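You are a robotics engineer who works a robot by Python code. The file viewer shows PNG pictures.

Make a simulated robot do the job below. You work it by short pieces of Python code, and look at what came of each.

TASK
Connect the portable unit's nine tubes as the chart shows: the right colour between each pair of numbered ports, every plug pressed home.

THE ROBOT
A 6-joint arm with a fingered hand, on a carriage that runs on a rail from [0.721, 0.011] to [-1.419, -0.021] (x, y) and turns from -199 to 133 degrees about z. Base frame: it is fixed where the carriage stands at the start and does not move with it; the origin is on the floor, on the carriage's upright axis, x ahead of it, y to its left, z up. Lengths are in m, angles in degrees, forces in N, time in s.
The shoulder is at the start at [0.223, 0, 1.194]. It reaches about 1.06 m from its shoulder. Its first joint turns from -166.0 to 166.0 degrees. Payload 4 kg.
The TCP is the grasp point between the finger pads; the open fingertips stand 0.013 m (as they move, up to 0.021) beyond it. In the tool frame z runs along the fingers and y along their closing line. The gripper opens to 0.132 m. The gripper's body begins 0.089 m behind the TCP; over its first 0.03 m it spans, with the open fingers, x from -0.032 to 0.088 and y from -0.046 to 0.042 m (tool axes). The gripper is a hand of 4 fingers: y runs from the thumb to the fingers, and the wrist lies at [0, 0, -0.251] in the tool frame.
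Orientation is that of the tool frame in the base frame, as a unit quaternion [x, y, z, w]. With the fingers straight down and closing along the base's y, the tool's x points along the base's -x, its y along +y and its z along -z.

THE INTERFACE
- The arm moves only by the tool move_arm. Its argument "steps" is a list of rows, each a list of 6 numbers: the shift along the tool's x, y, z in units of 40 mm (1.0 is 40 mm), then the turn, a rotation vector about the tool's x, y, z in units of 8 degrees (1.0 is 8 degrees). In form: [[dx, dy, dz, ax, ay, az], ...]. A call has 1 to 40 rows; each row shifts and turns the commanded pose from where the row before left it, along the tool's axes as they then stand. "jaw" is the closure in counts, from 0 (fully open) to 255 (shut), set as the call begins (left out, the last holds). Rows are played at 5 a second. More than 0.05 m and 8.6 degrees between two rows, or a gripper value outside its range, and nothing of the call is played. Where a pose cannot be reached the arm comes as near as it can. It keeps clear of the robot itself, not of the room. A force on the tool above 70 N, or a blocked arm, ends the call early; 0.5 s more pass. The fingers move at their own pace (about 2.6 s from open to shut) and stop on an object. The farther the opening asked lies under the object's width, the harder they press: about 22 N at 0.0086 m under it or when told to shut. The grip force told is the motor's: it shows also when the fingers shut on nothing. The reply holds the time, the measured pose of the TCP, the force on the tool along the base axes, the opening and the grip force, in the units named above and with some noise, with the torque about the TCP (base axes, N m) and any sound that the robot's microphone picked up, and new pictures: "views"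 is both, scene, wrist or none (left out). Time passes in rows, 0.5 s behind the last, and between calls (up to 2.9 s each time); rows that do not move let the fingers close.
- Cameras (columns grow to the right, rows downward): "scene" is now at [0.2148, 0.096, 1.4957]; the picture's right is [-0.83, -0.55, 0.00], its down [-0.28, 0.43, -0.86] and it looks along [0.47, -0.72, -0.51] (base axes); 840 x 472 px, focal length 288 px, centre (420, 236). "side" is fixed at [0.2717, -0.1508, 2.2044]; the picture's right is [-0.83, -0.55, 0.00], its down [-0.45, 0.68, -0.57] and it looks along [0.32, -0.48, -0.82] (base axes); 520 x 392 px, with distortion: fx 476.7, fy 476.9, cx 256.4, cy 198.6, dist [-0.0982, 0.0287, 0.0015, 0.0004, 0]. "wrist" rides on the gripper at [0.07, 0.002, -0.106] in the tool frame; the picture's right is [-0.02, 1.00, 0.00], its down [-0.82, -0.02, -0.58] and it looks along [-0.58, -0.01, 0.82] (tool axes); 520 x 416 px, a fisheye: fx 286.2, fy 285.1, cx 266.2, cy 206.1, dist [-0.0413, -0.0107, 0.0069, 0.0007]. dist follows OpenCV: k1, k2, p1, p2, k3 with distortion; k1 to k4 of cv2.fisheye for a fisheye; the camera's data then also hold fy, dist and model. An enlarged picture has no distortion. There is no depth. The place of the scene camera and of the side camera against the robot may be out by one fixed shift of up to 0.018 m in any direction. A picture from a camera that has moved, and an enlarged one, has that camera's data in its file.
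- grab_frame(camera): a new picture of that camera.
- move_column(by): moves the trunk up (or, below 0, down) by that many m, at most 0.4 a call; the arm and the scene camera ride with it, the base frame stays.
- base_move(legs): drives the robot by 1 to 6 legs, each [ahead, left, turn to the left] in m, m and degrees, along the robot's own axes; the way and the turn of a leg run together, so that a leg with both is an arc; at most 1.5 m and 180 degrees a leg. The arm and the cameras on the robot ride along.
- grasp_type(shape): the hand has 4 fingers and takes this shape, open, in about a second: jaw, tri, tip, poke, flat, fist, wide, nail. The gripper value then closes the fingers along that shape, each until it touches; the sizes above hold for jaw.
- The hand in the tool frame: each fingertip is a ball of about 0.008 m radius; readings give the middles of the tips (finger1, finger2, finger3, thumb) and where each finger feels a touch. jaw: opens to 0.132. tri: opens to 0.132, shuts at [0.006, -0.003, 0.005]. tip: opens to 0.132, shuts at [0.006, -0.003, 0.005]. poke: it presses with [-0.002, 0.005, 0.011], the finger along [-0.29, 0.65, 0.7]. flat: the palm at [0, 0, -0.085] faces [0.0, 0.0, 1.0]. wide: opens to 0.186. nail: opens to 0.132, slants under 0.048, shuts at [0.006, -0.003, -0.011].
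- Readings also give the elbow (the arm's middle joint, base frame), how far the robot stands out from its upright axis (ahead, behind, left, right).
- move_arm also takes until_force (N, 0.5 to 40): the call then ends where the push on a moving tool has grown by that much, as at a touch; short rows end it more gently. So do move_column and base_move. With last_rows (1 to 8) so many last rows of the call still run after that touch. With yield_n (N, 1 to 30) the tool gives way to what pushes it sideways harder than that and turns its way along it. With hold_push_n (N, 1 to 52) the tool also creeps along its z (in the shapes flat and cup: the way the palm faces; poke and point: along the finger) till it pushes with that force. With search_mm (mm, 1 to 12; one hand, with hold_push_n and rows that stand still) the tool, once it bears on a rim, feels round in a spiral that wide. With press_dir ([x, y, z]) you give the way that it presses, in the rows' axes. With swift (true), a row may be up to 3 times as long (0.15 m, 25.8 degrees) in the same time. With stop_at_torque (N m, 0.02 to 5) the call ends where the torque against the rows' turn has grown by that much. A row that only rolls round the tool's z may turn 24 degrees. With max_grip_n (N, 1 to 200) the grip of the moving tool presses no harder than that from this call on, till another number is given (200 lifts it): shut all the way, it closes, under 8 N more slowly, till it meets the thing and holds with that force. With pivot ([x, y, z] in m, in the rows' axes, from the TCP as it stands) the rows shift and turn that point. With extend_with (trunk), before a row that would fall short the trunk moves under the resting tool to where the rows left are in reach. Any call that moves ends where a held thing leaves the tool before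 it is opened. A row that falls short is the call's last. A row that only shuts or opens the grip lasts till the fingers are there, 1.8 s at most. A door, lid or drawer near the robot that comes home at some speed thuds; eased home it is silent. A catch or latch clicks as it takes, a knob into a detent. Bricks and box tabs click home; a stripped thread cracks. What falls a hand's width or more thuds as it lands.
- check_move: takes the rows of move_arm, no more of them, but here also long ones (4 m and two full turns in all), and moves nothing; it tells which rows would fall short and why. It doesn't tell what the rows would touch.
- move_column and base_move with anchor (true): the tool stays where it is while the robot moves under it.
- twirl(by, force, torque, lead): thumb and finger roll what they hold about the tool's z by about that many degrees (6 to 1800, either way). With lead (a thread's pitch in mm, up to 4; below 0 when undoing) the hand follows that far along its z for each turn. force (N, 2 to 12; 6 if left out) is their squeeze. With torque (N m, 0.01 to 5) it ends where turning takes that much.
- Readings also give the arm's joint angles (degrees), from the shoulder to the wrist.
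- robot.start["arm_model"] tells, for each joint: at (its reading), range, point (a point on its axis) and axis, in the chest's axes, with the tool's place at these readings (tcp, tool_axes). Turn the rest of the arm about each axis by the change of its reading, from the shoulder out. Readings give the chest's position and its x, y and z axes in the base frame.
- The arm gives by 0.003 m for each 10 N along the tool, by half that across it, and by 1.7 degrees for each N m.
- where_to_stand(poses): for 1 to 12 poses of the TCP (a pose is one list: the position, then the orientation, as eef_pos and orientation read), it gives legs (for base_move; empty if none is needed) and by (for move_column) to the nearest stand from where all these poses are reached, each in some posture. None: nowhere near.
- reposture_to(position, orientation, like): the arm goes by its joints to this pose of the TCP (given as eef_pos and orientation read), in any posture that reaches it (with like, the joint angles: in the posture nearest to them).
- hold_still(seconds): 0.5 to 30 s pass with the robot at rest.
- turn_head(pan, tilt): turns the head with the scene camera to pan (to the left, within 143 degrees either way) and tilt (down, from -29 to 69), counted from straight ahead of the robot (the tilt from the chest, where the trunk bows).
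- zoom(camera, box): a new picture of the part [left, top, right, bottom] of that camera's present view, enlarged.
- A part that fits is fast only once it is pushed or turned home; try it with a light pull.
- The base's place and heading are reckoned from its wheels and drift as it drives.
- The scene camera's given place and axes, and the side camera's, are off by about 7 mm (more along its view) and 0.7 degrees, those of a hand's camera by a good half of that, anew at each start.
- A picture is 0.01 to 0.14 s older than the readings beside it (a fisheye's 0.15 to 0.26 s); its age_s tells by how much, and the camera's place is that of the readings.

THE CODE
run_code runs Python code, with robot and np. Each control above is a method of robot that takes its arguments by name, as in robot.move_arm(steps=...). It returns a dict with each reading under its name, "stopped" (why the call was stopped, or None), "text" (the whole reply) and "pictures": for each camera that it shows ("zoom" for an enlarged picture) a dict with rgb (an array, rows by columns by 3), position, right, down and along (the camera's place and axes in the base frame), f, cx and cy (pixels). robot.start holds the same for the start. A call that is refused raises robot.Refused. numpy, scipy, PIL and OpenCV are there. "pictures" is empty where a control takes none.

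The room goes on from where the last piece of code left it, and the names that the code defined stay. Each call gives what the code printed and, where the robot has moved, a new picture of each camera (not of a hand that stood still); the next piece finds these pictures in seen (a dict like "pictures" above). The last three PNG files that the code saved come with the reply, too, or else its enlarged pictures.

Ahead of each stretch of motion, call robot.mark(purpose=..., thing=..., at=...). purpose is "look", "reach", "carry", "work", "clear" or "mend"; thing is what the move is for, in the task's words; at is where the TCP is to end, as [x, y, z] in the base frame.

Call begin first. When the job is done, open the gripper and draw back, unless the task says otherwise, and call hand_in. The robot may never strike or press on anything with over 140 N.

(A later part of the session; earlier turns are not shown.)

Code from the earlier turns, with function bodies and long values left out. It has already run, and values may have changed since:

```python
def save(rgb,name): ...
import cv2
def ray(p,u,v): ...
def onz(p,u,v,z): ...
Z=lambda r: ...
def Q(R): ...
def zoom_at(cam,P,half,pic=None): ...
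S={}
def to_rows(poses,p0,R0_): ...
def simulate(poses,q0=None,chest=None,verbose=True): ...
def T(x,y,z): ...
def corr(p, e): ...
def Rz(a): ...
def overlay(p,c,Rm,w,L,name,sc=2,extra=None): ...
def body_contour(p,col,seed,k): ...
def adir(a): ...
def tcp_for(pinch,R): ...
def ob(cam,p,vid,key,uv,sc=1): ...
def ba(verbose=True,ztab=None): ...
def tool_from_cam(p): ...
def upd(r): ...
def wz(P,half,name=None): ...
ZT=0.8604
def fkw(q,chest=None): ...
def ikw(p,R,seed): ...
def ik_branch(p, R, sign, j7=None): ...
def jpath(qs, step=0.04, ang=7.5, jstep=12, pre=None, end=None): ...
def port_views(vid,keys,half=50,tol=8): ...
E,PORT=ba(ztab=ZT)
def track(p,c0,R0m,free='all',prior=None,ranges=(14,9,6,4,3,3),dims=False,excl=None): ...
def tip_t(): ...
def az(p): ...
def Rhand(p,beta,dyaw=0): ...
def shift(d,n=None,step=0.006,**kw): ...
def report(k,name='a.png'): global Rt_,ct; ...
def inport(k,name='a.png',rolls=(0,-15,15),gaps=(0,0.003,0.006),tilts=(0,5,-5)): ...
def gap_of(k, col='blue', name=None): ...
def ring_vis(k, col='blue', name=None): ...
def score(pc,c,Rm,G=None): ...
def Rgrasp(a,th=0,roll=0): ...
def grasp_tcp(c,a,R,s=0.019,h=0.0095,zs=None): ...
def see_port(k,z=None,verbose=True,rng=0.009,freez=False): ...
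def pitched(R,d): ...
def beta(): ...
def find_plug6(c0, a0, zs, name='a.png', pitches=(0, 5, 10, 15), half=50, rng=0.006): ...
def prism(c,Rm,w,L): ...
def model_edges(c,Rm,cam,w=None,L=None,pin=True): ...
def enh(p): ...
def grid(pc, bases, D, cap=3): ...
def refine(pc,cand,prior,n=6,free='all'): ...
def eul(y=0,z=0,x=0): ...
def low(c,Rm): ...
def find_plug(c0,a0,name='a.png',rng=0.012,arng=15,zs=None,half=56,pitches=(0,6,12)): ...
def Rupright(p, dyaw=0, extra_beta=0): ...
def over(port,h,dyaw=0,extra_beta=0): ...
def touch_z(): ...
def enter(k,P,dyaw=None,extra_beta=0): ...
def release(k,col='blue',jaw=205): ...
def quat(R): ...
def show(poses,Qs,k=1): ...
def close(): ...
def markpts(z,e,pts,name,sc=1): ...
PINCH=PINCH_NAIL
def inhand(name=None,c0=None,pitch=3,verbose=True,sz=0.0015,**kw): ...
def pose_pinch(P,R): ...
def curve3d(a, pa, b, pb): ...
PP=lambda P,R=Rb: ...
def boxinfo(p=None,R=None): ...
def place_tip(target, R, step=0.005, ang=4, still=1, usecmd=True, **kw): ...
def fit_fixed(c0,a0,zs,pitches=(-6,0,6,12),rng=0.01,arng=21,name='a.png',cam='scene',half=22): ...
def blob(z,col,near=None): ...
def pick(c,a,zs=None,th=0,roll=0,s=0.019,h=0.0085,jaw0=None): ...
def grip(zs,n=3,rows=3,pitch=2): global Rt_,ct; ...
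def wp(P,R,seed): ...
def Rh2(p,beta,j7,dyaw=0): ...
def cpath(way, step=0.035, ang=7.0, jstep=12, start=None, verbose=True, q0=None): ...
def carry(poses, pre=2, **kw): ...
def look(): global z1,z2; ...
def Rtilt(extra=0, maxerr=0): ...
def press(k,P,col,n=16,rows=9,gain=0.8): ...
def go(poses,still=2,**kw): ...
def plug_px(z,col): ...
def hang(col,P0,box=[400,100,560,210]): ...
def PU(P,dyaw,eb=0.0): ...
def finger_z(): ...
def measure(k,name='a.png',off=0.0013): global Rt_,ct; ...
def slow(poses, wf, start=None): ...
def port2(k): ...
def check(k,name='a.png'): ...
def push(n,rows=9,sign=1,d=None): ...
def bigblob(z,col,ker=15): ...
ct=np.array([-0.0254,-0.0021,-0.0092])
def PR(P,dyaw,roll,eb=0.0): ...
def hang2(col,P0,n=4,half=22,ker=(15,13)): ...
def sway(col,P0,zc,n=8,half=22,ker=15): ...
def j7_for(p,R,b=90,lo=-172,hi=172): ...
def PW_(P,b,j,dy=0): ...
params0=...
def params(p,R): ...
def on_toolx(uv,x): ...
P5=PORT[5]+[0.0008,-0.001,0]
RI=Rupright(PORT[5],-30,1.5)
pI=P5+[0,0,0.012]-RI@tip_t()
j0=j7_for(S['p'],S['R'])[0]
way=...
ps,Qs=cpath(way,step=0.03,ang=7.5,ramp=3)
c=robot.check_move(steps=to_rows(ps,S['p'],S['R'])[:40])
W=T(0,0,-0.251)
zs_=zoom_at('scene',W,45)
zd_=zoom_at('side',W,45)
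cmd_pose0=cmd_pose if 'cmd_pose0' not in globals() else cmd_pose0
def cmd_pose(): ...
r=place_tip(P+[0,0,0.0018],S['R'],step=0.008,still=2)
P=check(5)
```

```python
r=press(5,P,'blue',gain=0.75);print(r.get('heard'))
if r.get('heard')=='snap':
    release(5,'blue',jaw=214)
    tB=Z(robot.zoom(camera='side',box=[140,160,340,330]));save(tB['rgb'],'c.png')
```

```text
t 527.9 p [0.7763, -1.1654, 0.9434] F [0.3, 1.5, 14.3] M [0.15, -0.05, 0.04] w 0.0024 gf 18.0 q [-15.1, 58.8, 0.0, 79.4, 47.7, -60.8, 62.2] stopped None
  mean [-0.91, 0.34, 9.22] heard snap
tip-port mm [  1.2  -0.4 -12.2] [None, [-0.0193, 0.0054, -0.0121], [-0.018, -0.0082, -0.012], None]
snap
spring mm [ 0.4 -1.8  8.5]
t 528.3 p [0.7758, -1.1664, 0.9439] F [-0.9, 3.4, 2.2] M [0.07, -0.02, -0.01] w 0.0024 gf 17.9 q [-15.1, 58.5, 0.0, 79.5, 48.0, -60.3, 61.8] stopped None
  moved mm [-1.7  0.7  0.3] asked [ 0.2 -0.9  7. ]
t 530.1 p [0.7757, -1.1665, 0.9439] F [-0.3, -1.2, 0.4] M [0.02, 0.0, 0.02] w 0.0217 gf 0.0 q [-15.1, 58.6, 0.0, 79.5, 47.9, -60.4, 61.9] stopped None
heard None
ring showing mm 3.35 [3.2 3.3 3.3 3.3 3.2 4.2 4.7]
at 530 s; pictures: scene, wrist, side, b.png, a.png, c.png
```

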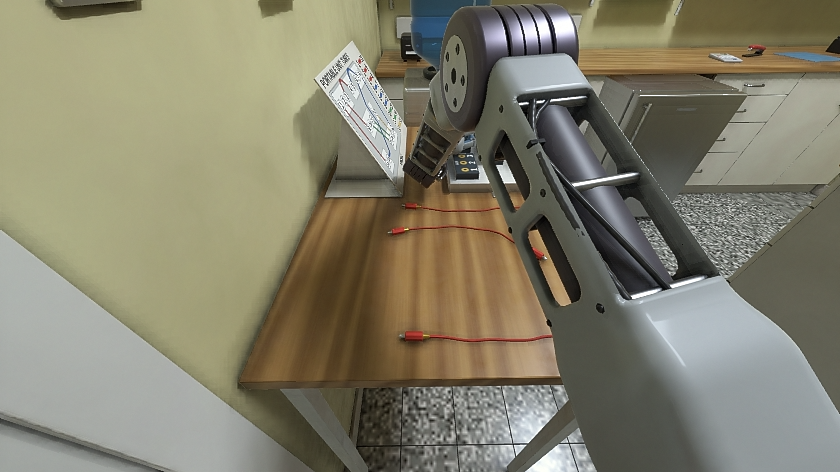

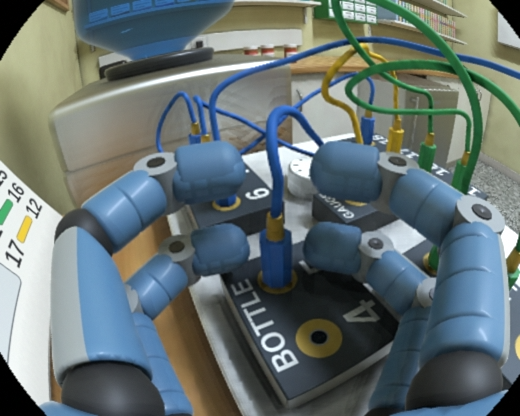

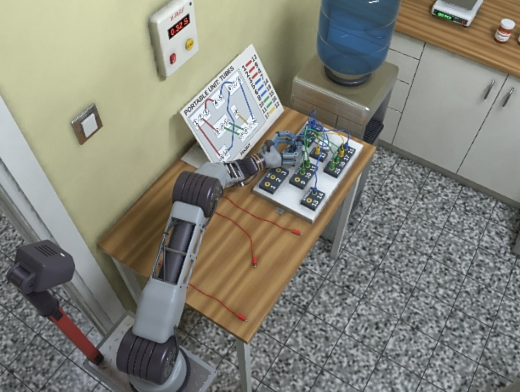

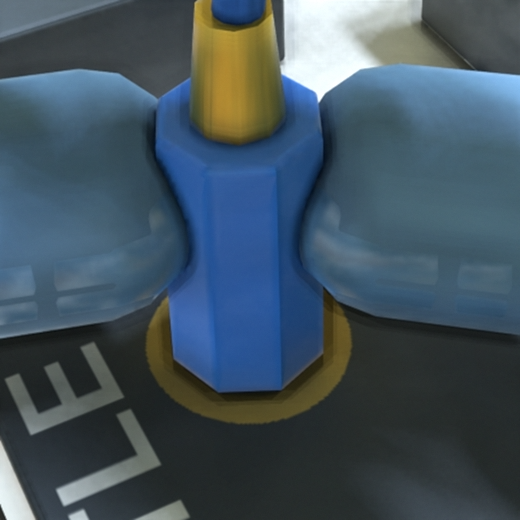

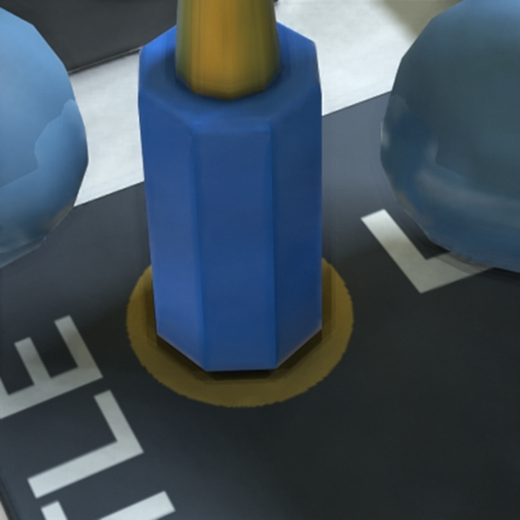

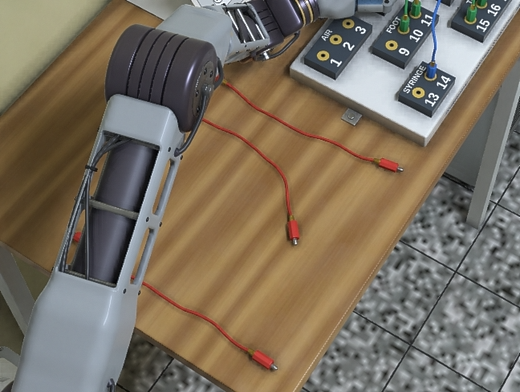

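```python
tB=Z(robot.zoom(camera='scene',box=[375,185,465,245]));save(tB['rgb'],'a.png')
a=corr(tB,E['scene']);m=blob(tB,'red').astype(np.uint8);m=cv2.morphologyEx(m,cv2.MORPH_OPEN,np.ones((19,19),np.uint8))
n,l,st,cen=cv2.connectedComponentsWithStats(m)
for i in range(1,n):
    ys,xs=np.nonzero(l==i);X=np.array([onz(a,x,y,ZT+0.0065) for x,y in zip(xs[::7],ys[::7])]);c=X.mean(0);u,s_,v=np.linalg.svd(X[:,:2]-c[:2]);print(cen[i].round(),c+[0.0012,0.001,0],np.degrees(np.arctan2(v[0,1],v[0,0]))%180)
```

```text
[348. 167.] [ 0.9124 -0.8801  0.8669] 158.40830452556224
[249. 363.] [ 0.9358 -0.7915  0.8669] 22.899162690691856
at 530 s; pictures: a.png
```

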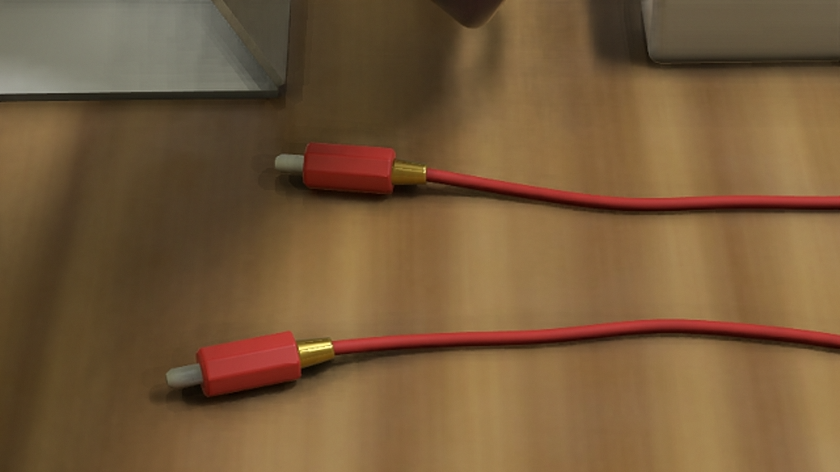

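```python
h=ZT+0.0065;o=np.array([0.0012,0.001,0])
t_,c_,k_=[onz(a,*v,h)+o for v in ((275,162),(349,168),(427,175))]
cG=c_;aG=np.degrees(np.arctan2(*(t_-k_)[1::-1]))%360;print(t_,c_,k_,aG)
print('stand corner',onz(a,283,92,ZT)+o,'plate corner',onz(a,650,62,ZT)+o)
cG=cG+[-0.001,-0.003,0]
Rg=Rgrasp(aG,0);pg=grasp_tcp(cG,aG,Rg,h=0.008,zs=ZT);jf,e=j7_for(pg,Rg);print(pg,jf,e)
for x,y,z in [(-0.018,-0.056,-0.0485),(-0.018,-0.039,-0.0187),(0.018,-0.056,-0.0485),(-0.053,0,-0.105),(-0.053,0,-0.136)]:print((pg+Rg@[x,y,z]).round(3))
ps,Qs=cpath([(T(0.014,-0.004,-0.035),S['R']),(S['p']+[0.04,0.085,0.06],pitched(S['R'],4)),([0.812,-1.01,1.08],13,64,-12),([0.812,-0.96,1.11],24,26,0),([0.825,-0.905,1.11],46,-36,0),([0.86,-0.87,1.04],74,-106,0),(pg+[0,0.004,0.08],89,jf+4,0),(pg+[0,0,0.04],90,jf,0)],step=0.04,ang=8.0)
show(ps,Qs,2);print(len(ps))
c=robot.check_move(steps=to_rows(ps,S['p'],S['R'])[:40]);print(c['text'][:200])
```

```text
[ 0.9341 -0.8824  0.8669] [ 0.912  -0.8794  0.8669] [ 0.8888 -0.8759  0.8669] 351.9139898847371
stand corner [ 0.9345 -0.9285  0.8604] plate corner [ 0.8178 -0.9453  0.8604]
[ 0.8869 -0.8774  0.8574] -154.00000000000102 0.03060922190361156
[ 0.897 -0.935  0.906]
[ 0.899 -0.919  0.876]
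[ 0.861 -0.93   0.906]
[ 0.939 -0.885  0.962]
[ 0.939 -0.885  0.993]
n 41 ok True err 0.0 
 min [ -21.    7.   80.   -0.  -63. -154.] max [ -9.  59. 117.  55.  59.  63.] maxstep [2. 7. 6. 6. 5. 8.] end [ -17.   35.   89.    0.   56. -154.]
[ 0.781 -1.157  0.947] b -1 [-16.  57.  81.  48. -61.  62.]
[ 0.808 -1.105  0.981] b 0 [-20.  49.  92.  52. -63.  62.]
[ 0.814 -1.054  1.033] b 6 [-20.  36. 103.  52. -56.  56.]
[ 0.813 -1.03   1.061] b 10 [-17.  28. 111.  41. -46.  49.]
[ 0.812 -1.01   1.08 ] b 13 [-14.  22. 115.  30. -37.  43.]
[ 0.812 -0.99   1.095] b 17 [-12.  17. 117.  20. -28.  36.]
[ 0.812 -0.973  1.106] b 21 [-10.  13. 117.   7. -20.  32.]
[ 0.812 -0.957  1.11 ] b 25 [ -9.  11. 117.  -0. -13.  23.]
[ 0.814 -0.942  1.11 ] b 30 [ -9.   9. 116.  -0.  -5.   8.]
[ 0.817 -0.928  1.11 ] b 35 [-10.   7. 114.  -0.   3.  -7.]
[ 0.821 -0.915  1.11 ] b 41 [-10.   7. 112.  -0.  12. -21.]
[ 0.825 -0.905  1.11 ] b 46 [-11.   7. 109.  -0.  20. -36.]
[ 0.83  -0.895  1.106] b 52 [-12.   8. 106.   0.  28. -50.]
[ 0.837 -0.886  1.095] b 57 [-12.   9. 104.   0.  34. -64.]
[ 0.844 -0.878  1.079] b 63 [-13.  11. 102.   0.  40. -79.]
[ 0.852 -0.872  1.059] b 69 [-14.  14.  99.   0.  46. -93.]
[ 0.86  -0.87   1.039] b 74 [ -15.   18.   96.    0.   51. -107.]
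[ 0.87  -0.87   1.017] b 79 [ -16.   21.   93.    0.   55. -121.]
[ 0.88  -0.871  0.988] b 84 [ -17.   26.   90.    0.   58. -135.]
[ 0.887 -0.873  0.937] b 89 [ -17.   32.   89.    0.   59. -150.]
[ 0.887 -0.877  0.897] b 90 [ -17.   35.   89.    0.   56. -154.]
41
every row is in reach
fingertips at the last pose, as now bent (base frame): [[0.873, -0.854, 0.917], [0.909, -0.86, 0.918], [0.903, -0.897, 0.918], [0.867, -0.89, 0.918]]
at 530 s; pictures: scene, wrist, side
```

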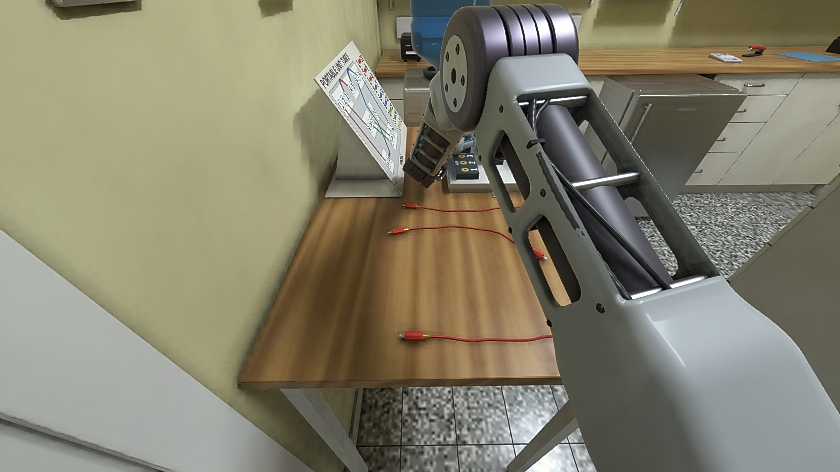

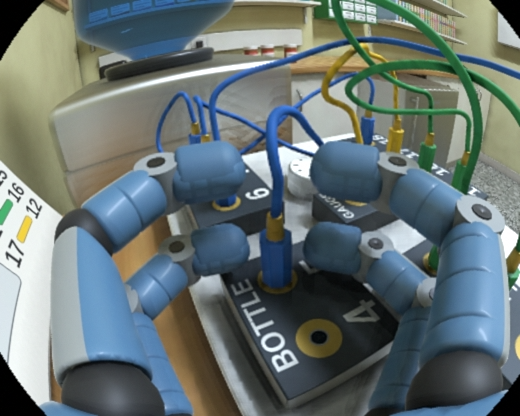

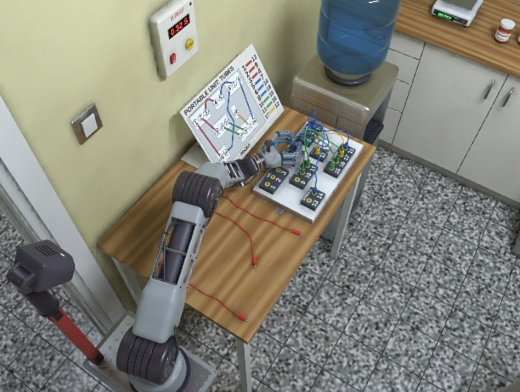

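```python
robot.mark(purpose='reach',thing='red tube for 3-4, first plug',at=[float(v) for v in pg])
r=go(ps,jaw=214)
cG,aG=find_plug(cG,aG,'a.png',rng=0.009,arng=9,zs=ZT,pitches=(0,6));look()
```

```text
t 539.3 p [0.8886, -0.8768, 0.8948] F [0.0, 0.6, 0.1] M [-0.03, 0.01, -0.02] w 0.0217 gf 0.0 q [-17.3, 35.0, 0.0, 89.9, 0.1, 54.9, -154.1] stopped None
  miss mm [ 0.7 -1.9 -1. ] deg [-0.25 -0.14 -0.1 ]
plug at [ 0.9091 -0.8858  0.8683] a 352.8 pin down 5.6 score 561 med 0.12 in tool [-0.022  -0.0032  0.0282]
at 539 s; pictures: scene, wrist, side, a.png, b.png, c.png
```

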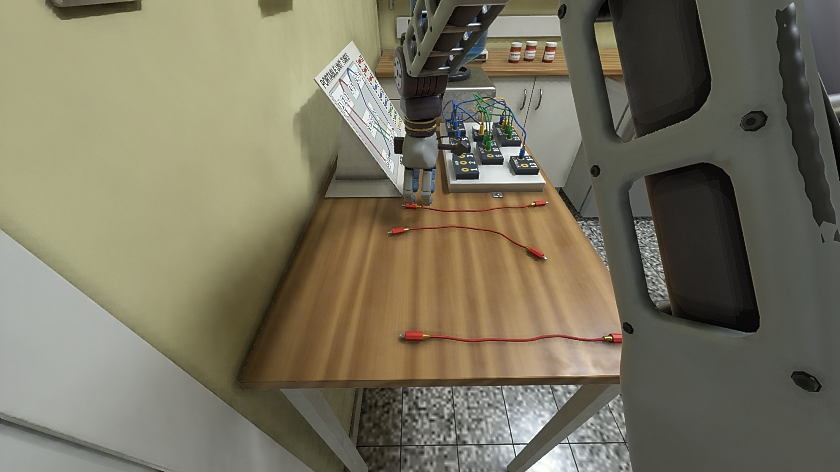

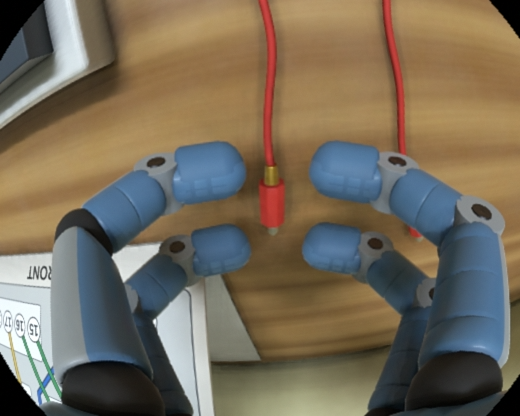

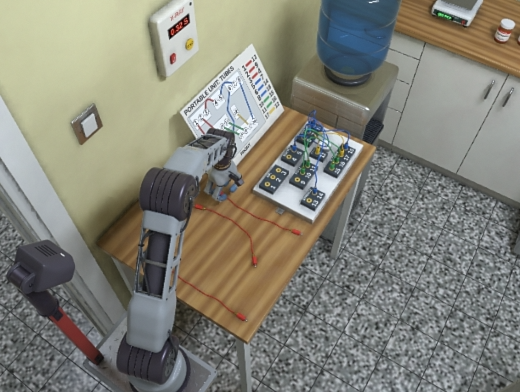

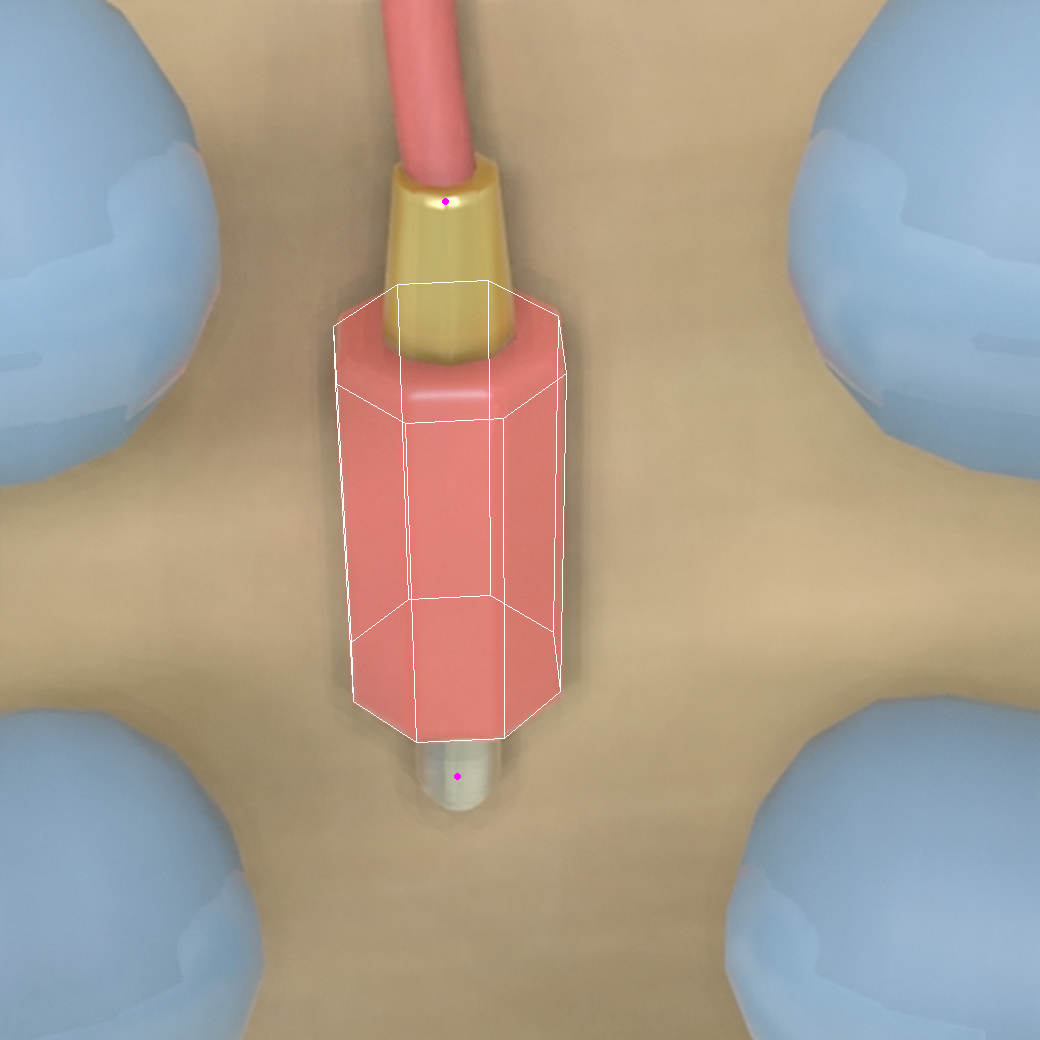

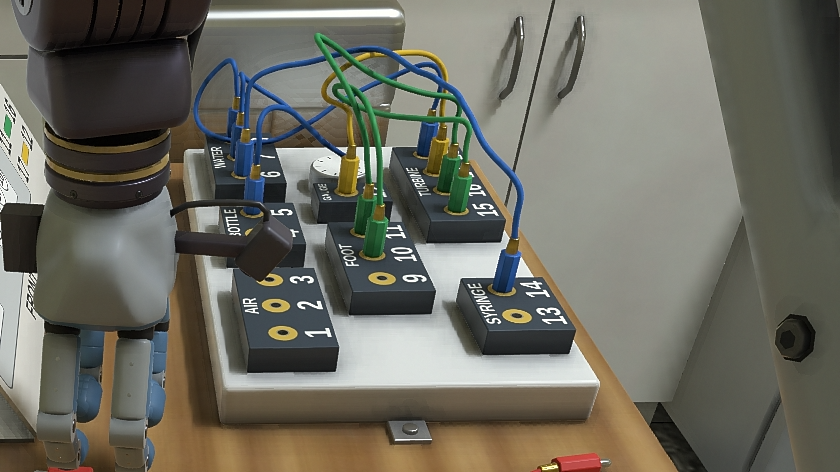

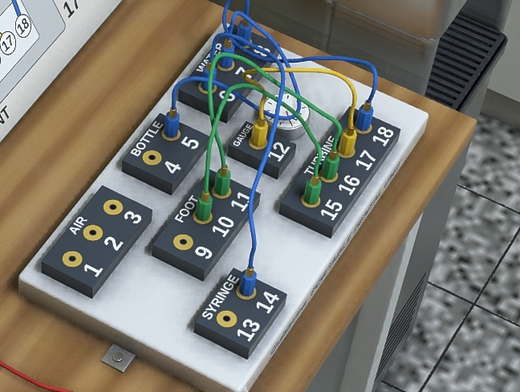

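```python
r=pick(cG,aG,zs=ZT,th=0.2,h=0.008,s=0.019)
grip(ZT,n=3,rows=2,pitch=0)
```

```text
t 540.4 p [0.8861, -0.8776, 0.8566] F [-0.4, 0.9, 2.7] M [-0.01, 0.02, -0.01] w 0.0217 gf 0.1 q [-17.0, 38.0, 0.0, 91.0, 0.3, 51.3, -155.3] stopped None
  miss mm [-0.1  1.4 -0.1] deg [ 0.37  0.09 -0.07]
pinch height 0.0079 plug in tool [-0.0248 -0.0028 -0.011 ] [[0.0191, 0.0159, -0.0028], None, [-0.0187, -0.0192, -0.0032], [0.0189, -0.0184, -0.0023]]
t 541.0 p [0.8861, -0.8776, 0.8565] F [-1.3, 0.6, 2.7] M [-0.03, -0.03, 0.0] w 0.0218 gf 0.0 q [-17.0, 37.9, 0.0, 91.0, 0.2, 51.3, -155.2] stopped None
pinch height 0.0078 [[0.0195, 0.0157, -0.003], None, [-0.0186, -0.0178, -0.0024], [0.0175, -0.0187, -0.0029]]
t 542.5 p [0.8859, -0.8774, 0.8571] F [0.2, 0.2, 3.1] M [0.06, 0.05, 0.0] w 0.0029 gf 5.1 q [-17.0, 37.9, 0.0, 91.0, 0.1, 51.4, -155.1] stopped None
pinch height 0.0089 [[0.0183, 0.0054, -0.0105], [-0.0178, 0.0138, -0.0106], [-0.0188, -0.0136, -0.0111], [0.0174, -0.0078, -0.0104]] [[0.0183, 0.007, -0.0024], [-0.018, 0.0059, -0.0103], [-0.0177, -0.0066, -0.0108], [0.0182, -0.0071, -0.0023]]
in hand: centre [-0.0254 -0.0016 -0.0095] pitch -0.8 side 0.7 roll -6.5 tip [-0.0479 -0.0013 -0.0098] score 680 med 0.37
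touch z -0.010280000000000001
at 543 s; pictures: scene, wrist, side, a.png
```

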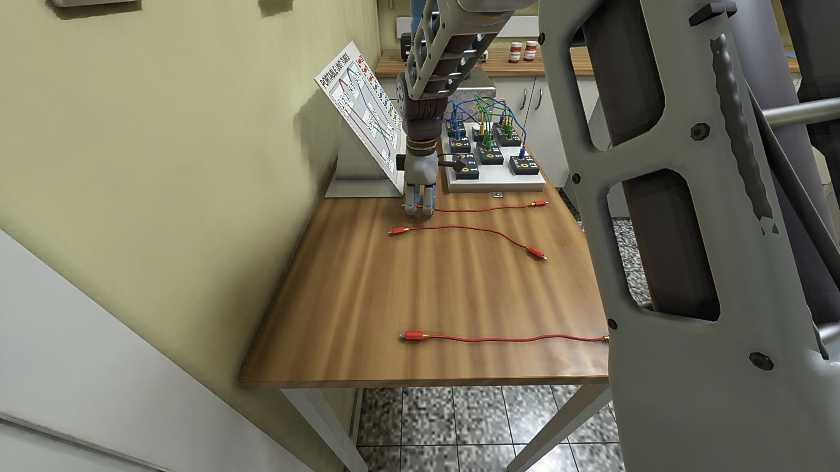

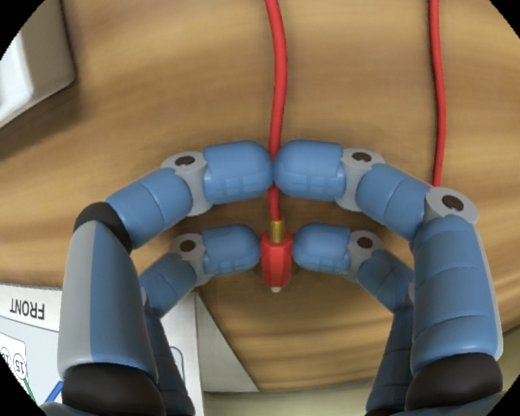

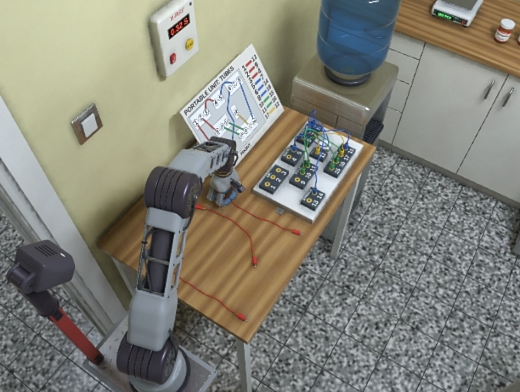

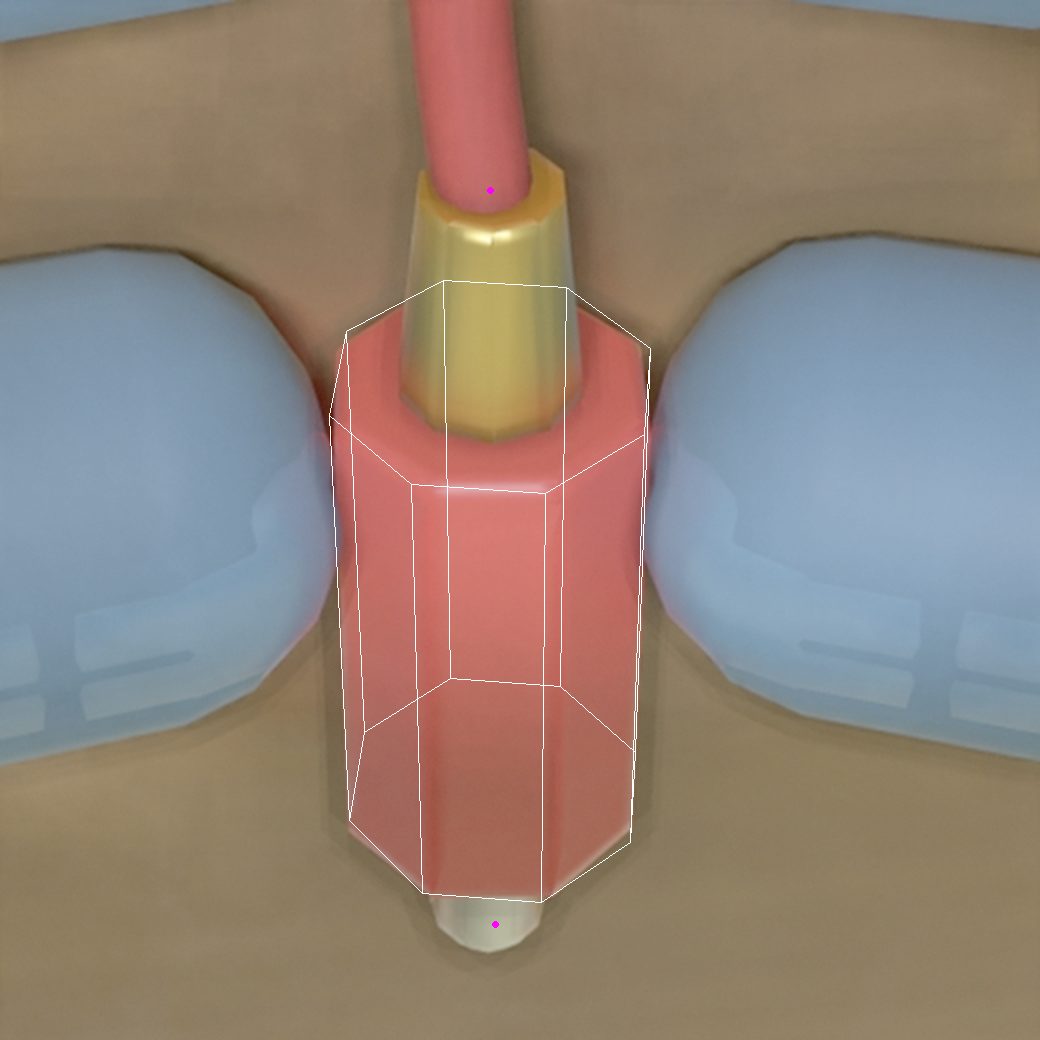

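```python
JC=-190
def params(p,R):
    b,j,d=params0(p,R);return b,(j-JC+180)%360-180+JC,d
j0=j7_for(S['p'],S['R'])[0];print(j0,params(S['p'],S['R']))
way=[(S['p']+[-0.003,0.001,0.022],89.5,j0-20,-20),PW_([0.865,-0.875,0.985],76,-195,-42),PW_([0.825,-0.88,1.09],52,-196,-45),PW_([0.803,-0.895,1.165],26,-196,-38),PW_([0.796,-0.925,1.192],8,-193,-31),PW_([0.793,-0.955,1.193],-1,-190,-28)]
ps,Qs=cpath(way,step=0.028,ang=7.0,ramp=4)
ps=slow(ps,lambda p:1+1.3*np.exp(-((p[2]-1.125)/0.045)**2))
Qs=simulate(ps);print(len(ps))
for (p,R) in ps[::3]:print(p.round(3),'wrist',(p+R@[0,0,-0.251]).round(3),'cam',(p+R@[0.09,0,-0.106]).round(3))
c=robot.check_move(steps=to_rows(ps,S['p'],S['R'])[:40]);print(c['text'][:300])
# the rest of the way, in the same posture
R4=Rupright(PORT[4],-30,1.5);p4=PORT[4]+[0,0,0.012]-R4@tip_t()
rest,Q2=cpath([PR([0.797,-1.03,1.12],-29,78),PR([0.805,-1.10,1.05],-30,50),(p4+[0,0,0.018],R4),(p4-[0,0,0.022],R4)],start=ps[-1],q0=Qs[-1] if not isinstance(Qs,tuple) else Qs[0][-1])
```

```text
-155.00000000000097 (np.float64(90.19072035457897), np.float64(-154.97306176558868), 0)
n 20 ok True err 0.0 
 min [ -25.    8.   91. -126.   49. -155.] max [-17.  38. 116.   0.  57. -48.] maxstep [ 1.  4.  2. 11.  2. 10.] end [ -21.   15.  116. -126.   57.  -48.]
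n 26 ok True err 0.0 
 min [ -25.    8.   91. -126.   49. -155.] max [-17.  38. 116.   0.  57. -48.] maxstep [1. 4. 2. 9. 2. 8.] end [ -21.   15.  116. -126.   57.  -48.]
26
[ 0.884 -0.88   0.866] wrist [ 0.884 -0.88   1.117] cam [ 0.795 -0.869  0.972]
[ 0.863 -0.874  0.934] wrist [ 0.874 -0.844  1.183] cam [ 0.779 -0.845  1.042]
[ 0.833 -0.873  1.009] wrist [ 0.878 -0.797  1.244] cam [ 0.766 -0.816  1.117]
[ 0.807 -0.877  1.077] wrist [ 0.891 -0.754  1.279] cam [ 0.76  -0.793  1.177]
[ 0.795 -0.882  1.116] wrist [ 0.898 -0.73   1.287] cam [ 0.758 -0.783  1.206]
[ 0.787 -0.888  1.143] wrist [ 0.898 -0.713  1.284] cam [ 0.754 -0.78   1.223]
[ 0.781 -0.899  1.169] wrist [ 0.894 -0.698  1.269] cam [ 0.748 -0.78   1.234]
[ 0.775 -0.926  1.192] wrist [ 0.878 -0.7    1.231] cam [ 0.738 -0.797  1.229]
[ 0.772 -0.956  1.195] wrist [ 0.866 -0.723  1.193] cam [ 0.73  -0.825  1.21 ]
every row is in reach
fingertips at the last pose, as now bent (base frame): [[0.759, -0.941, 1.189], [0.791, -0.952, 1.177], [0.795, -0.954, 1.202], [0.762, -0.94, 1.204]]
Traceback (most recent call last):
  File "code220", line 13, in <module>
    rest,Q2=cpath([PR([0.797,-1.03,1.12],-29,78),PR([0.805,-1.10,1.05],-30,50),(p4+[0,0,0.018],R4),(p4-[0,0,0.022],R4)],start=ps[-1],q0=Qs[-1] if not isinstance(Qs,tuple) else Qs[0][-1])
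                                                                                                                                                                                ~~~~~^^^^
TypeError: 'bool' object is not subscriptable
at 543 s; pictures: scene, wrist, side
```

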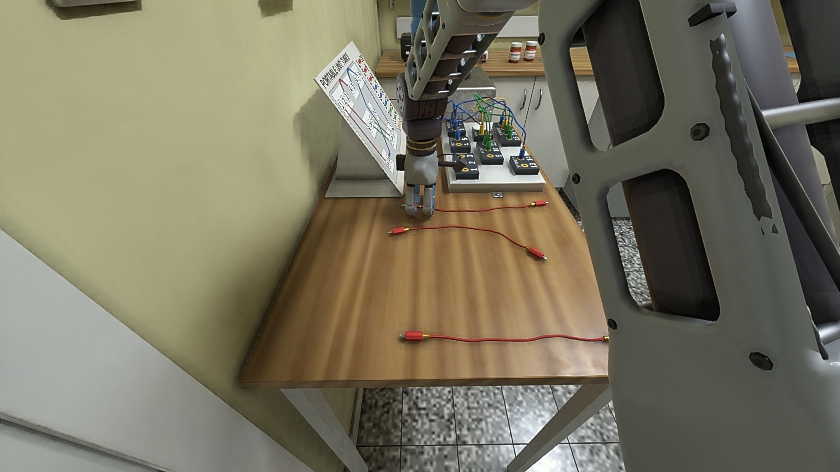

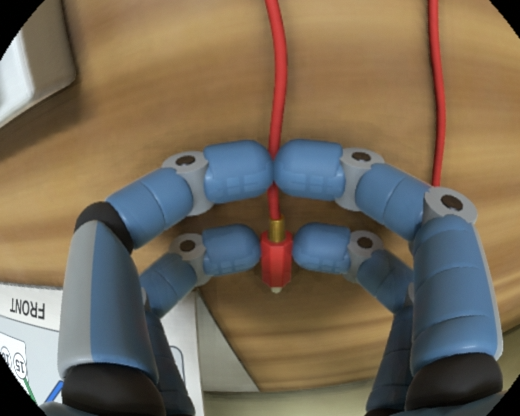

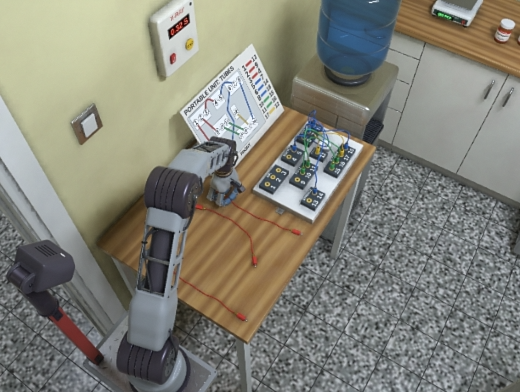

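```python
q_end=np.array([-21,15,116,-126,57,-48.])
rest,Q2=cpath([PR([0.797,-1.03,1.12],-29,78),PR([0.805,-1.10,1.05],-30,50),(p4+[0,0,0.018],R4),(p4-[0,0,0.022],R4)],start=ps[-1],q0=q_end)
sc=corr(seen['scene'],E['scene']);o_=np.array(sc['position']);d_=ray(sc,314,78);d_=d_[1] if isinstance(d_,tuple) else d_
print('chart top corner',o_+d_*(-0.9285-o_[1])/d_[1],'wrist at 4',p4+R4@[0,0,-0.251]-[0,0,0.022])
robot.mark(purpose='carry',thing='red tube for 3-4, first plug to port 4',at=[float(v) for v in p4])
r=carry(ps,pre=2,jaw=255,max_grip_n=18);print(T(*PINCH));look()
```

```text
n 18 ok True err 0.0 
 min [ -21.   15.   89. -132.   57. -119.] max [ -16.   54.  116. -126.   62.  -43.] maxstep [1. 5. 4. 2. 1. 7.] end [ -16.   54.   89. -132.   62. -116.]
chart top corner [ 1.0861 -0.9285  1.1267] wrist at 4 [ 0.8781 -0.8994  0.9495]
cmd-meas mm [0. 0. 0.]
t 548.9 p [0.7714, -0.9574, 1.1945] F [0.0, 0.3, 0.4] M [0.0, -0.03, 0.02] w 0.0008 gf 17.7 q [-20.3, 14.5, 0.0, 116.6, -126.8, 57.0, -47.2] stopped None
  miss mm [-0.9  0.8 -1.2] touch [None, [-0.018, 0.006, -0.0119], [-0.0175, -0.0068, -0.0117], None] heard None
[ 0.792  -0.954   1.1918]
at 549 s; pictures: scene, wrist, side, b.png, c.png
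```

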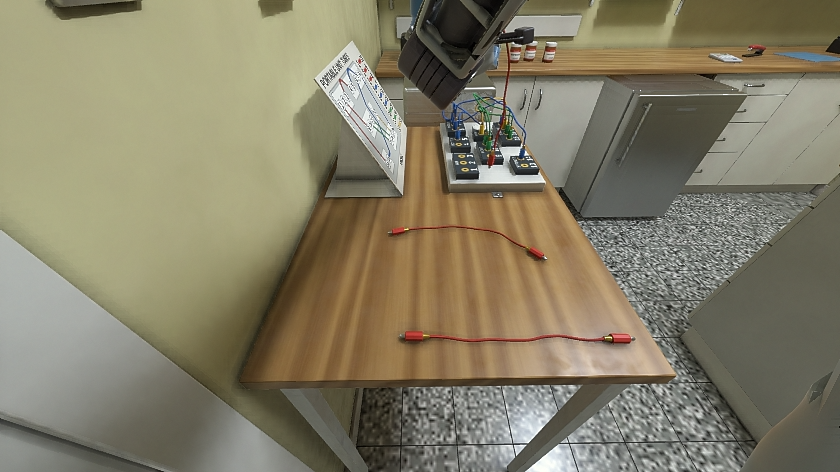

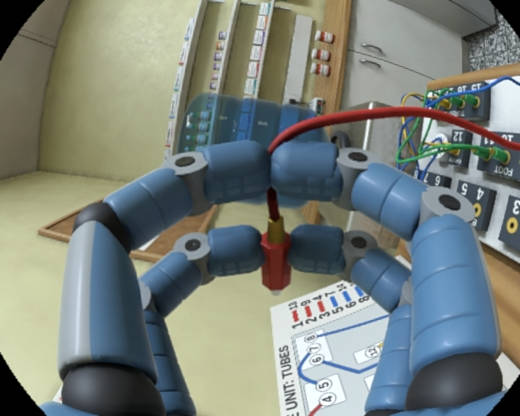

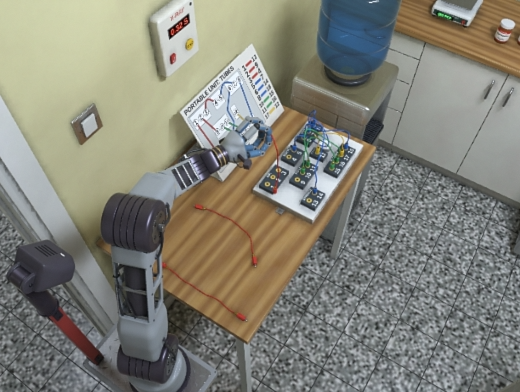

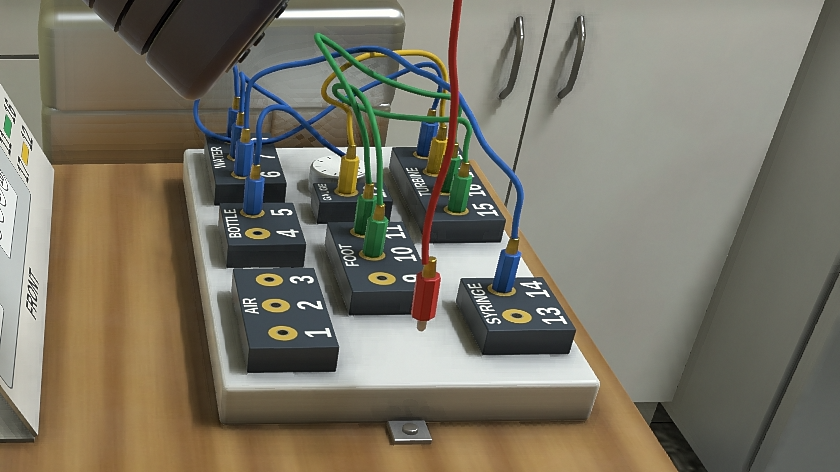

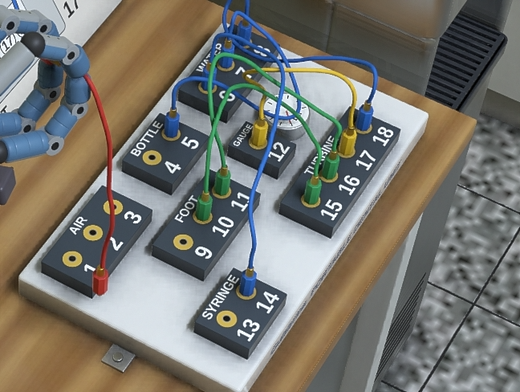

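```python
r=upd(robot.hold_still(seconds=8))
X,za,zb=hang2('red',[0.725,-0.95,0.955],n=6,half=22,ker=(13,11));print(X,X-T(*PINCH))
save(za['rgb'],'a.png');save(zb['rgb'],'b.png')
```

```text
[[ 0.7222 -0.9337  0.9529  0.0011]
 [ 0.7218 -0.9346  0.9507  0.0018]
 [ 0.7173 -0.9375  0.9492  0.0019]
 [ 0.7131 -0.9393  0.9507  0.0012]
 [ 0.7138 -0.9386  0.9526  0.0008]
 [ 0.7172 -0.9362  0.9538  0.0005]]
[ 0.7176 -0.9367  0.9517] [-0.0745  0.0173 -0.2402]
at 562 s; pictures: scene, wrist, side, a.png, b.png
```

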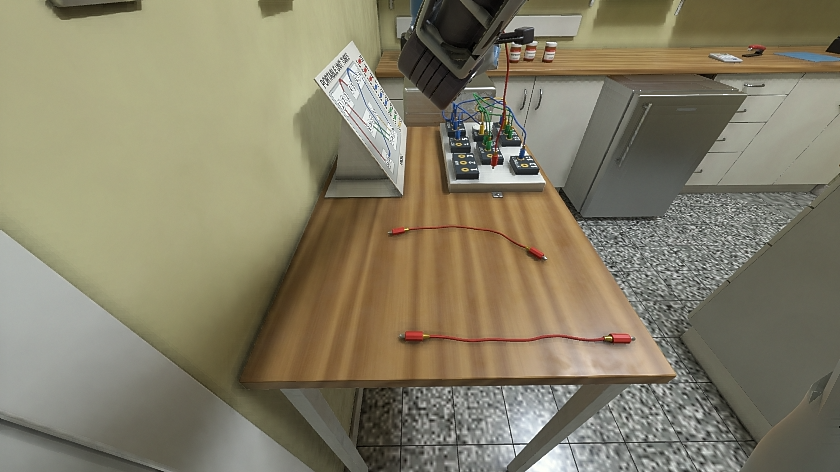

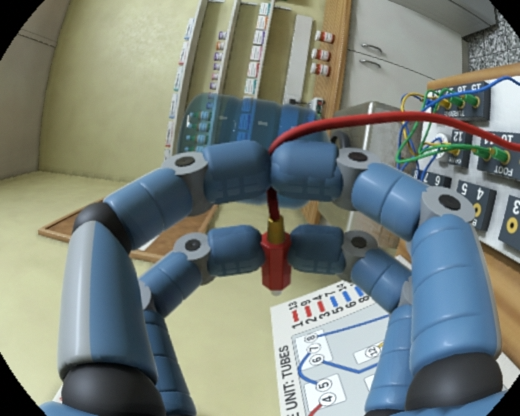

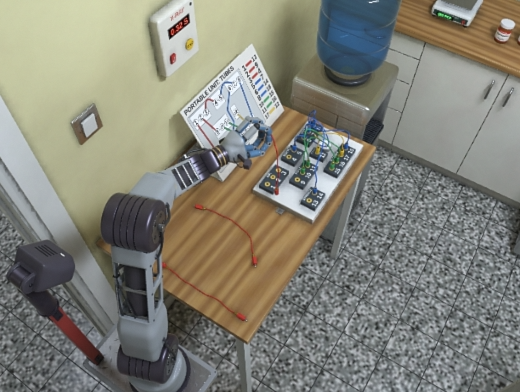

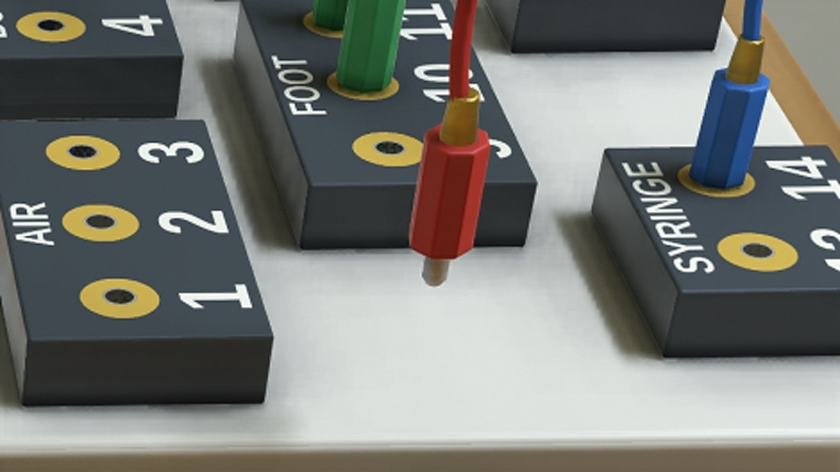

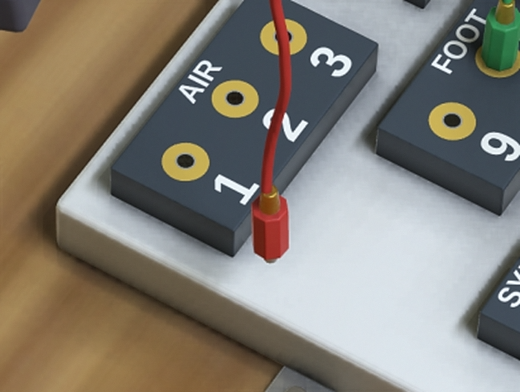

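```python
R0h=S['R'].copy();P0=T(*PINCH);D=np.array([0.768,-0.979])-X[:2]-[0.0005,0]
w=np.convolve(np.ones(5),np.ones(5));u=np.cumsum(w)/w.sum()
dz=np.array([0,0,0,0,-0.001,-0.003,-0.006,-0.010,-0.015])
ps=[(pose_pinch(P0+np.r_[D*ui,zi],R0h),R0h) for ui,zi in zip(u,dz)]
ps+=[(pose_pinch(P0+np.r_[D+[0,dy],z],R0h),R0h) for dy,z in ((0,-0.021),(-0.004,-0.027))]
x0=P0[0]+D[0]
ps2,Qs=cpath([PR([x0,-1.02,1.148],-28,80),PR([x0,-1.06,1.117],-28,80),PR([x0-0.002,-1.10,1.083],-29,76)],start=ps[-1],step=0.016,q0=S['q'])
ps+=ps2;simulate(ps)
r=go(ps);print(r.get('touch'),T(*PINCH));look()
```

```text
n 11 ok True err 0.0 
 min [ -23.   14.   93. -132.   55.  -48.] max [ -19.   39.  117. -125.   58.  -43.] maxstep [3. 9. 9. 3. 2. 3.] end [ -19.   39.   93. -131.   55.  -47.]
n 22 ok True err 0.0 
 min [ -24.   14.   93. -132.   55.  -51.] max [ -19.   39.  117. -123.   59.  -43.] maxstep [1. 2. 2. 3. 2. 3.] end [ -19.   39.   93. -131.   55.  -47.]
t 569.3 p [0.8198, -1.1039, 1.0846] F [0.6, -0.1, 0.6] M [-0.02, -0.02, 0.01] w 0.0008 gf 17.8 q [-19.1, 39.2, 0.0, 93.2, -129.9, 55.5, -47.6] stopped None
  miss mm [-0.1  0.  -0.8] deg [ 0.26 -0.18 -0.44]
[None, [-0.0187, 0.0055, -0.0123], [-0.0178, -0.0066, -0.0117], None] [ 0.84   -1.1001  1.0823]
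at 569 s; pictures: scene, wrist, side, b.png, c.png
```

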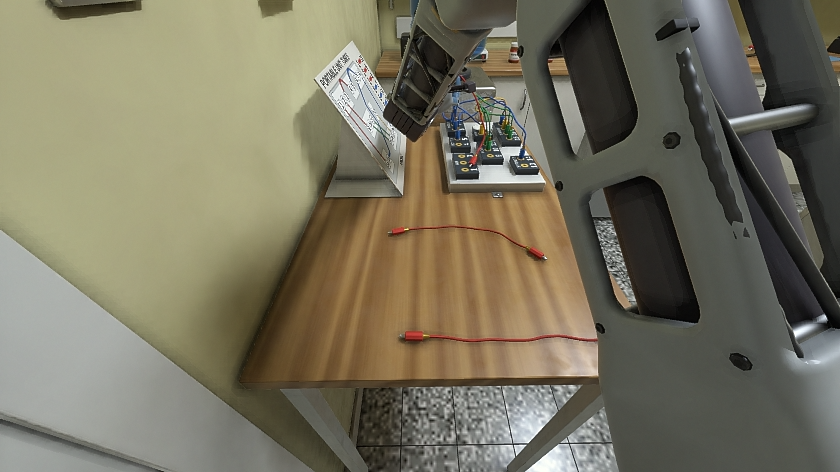

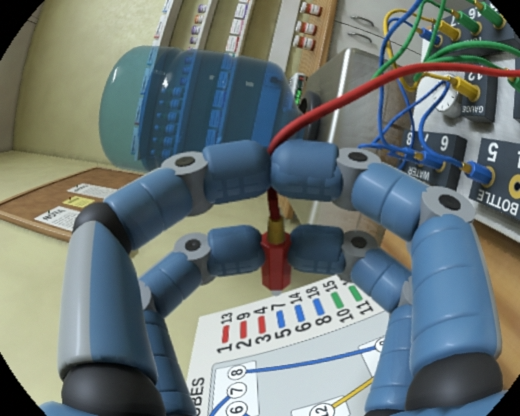

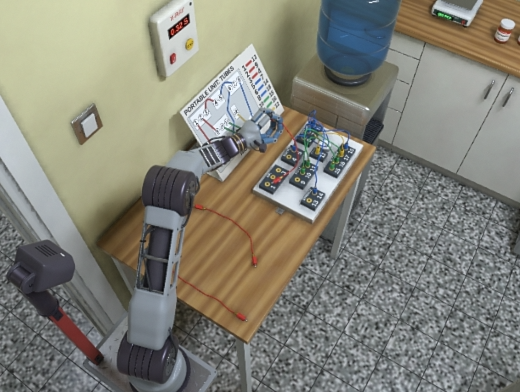

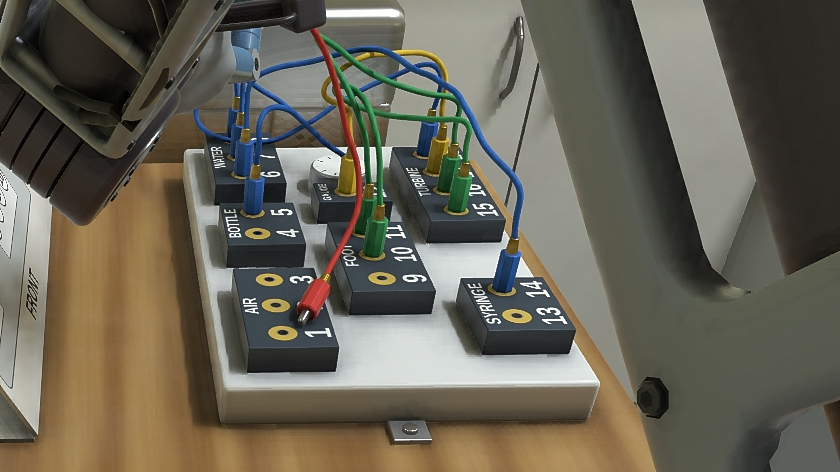

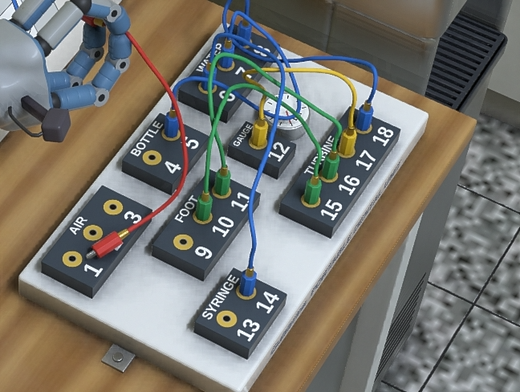

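```python
ct,Rt_=inhand(None,c0=ct+np.array([-1,0,1.])*(finger_z()+0.0022-ct[2]),pitch=-1.5,sz=0.0002)
P4=PORT[4]+[0.001,-0.001,0]
R4=Rupright(PORT[4],-30,1.2);p4=P4+[0,0,0.012]-R4@tip_t()
ps,Qs=cpath([PR([0.836,-1.115,1.055],-29,50),PR([0.82,-1.122,1.015],-30,22),(p4+[0,0,0.018],R4)],step=0.018,ang=6.5)
r=go(ps);print(r.get('touch'),T(*PINCH))
P=measure(4,off=0.0025);look()
```

```text
in hand: centre [-0.0266 -0.0021 -0.0101] pitch -4.7 side 0.4 roll 3.0 tip [-0.049  -0.0019 -0.012 ] score 624 med 0.27
n 14 ok True err 0.0 
 min [ -19.   39.   88. -134.   56. -117.] max [ -16.   51.   93. -130.   64.  -48.] maxstep [1. 1. 1. 1. 1. 6.] end [ -16.   51.   89. -133.   64. -117.]
t 572.7 p [0.7754, -1.1265, 0.9867] F [0.6, -0.6, 0.1] M [0.01, -0.03, -0.02] w 0.0008 gf 17.5 q [-15.9, 51.5, 0.0, 89.2, -133.7, 64.5, -116.9] stopped None
  miss mm [-1.9  1.2 -2. ] deg [-0.11 -0.1  -0.12]
[None, [-0.0178, 0.0053, -0.0123], [-0.0177, -0.0067, -0.0113], None] [ 0.7798 -1.1182  0.9675]
finger z -0.0123 touch z -0.0113 prior -0.0101
in hand: centre [-0.0266 -0.0021 -0.0101] pitch -5.0 side 0.3 roll 3.7 tip [-0.049 -0.002 -0.012] score 634 med 0.26
port 4 [ 0.7828 -1.1177  0.9085] off mm [2.1 1.7 0. ] ring d 17.76 n 375 by size [ 1.6  0.6 -1.9]
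tip-port mm [-2.7 -1.6 27.9] axis [ 0.015  0.021 -1.   ] beta -3.5
at 573 s; pictures: scene, wrist, side, a.png, b.png, c.png
```

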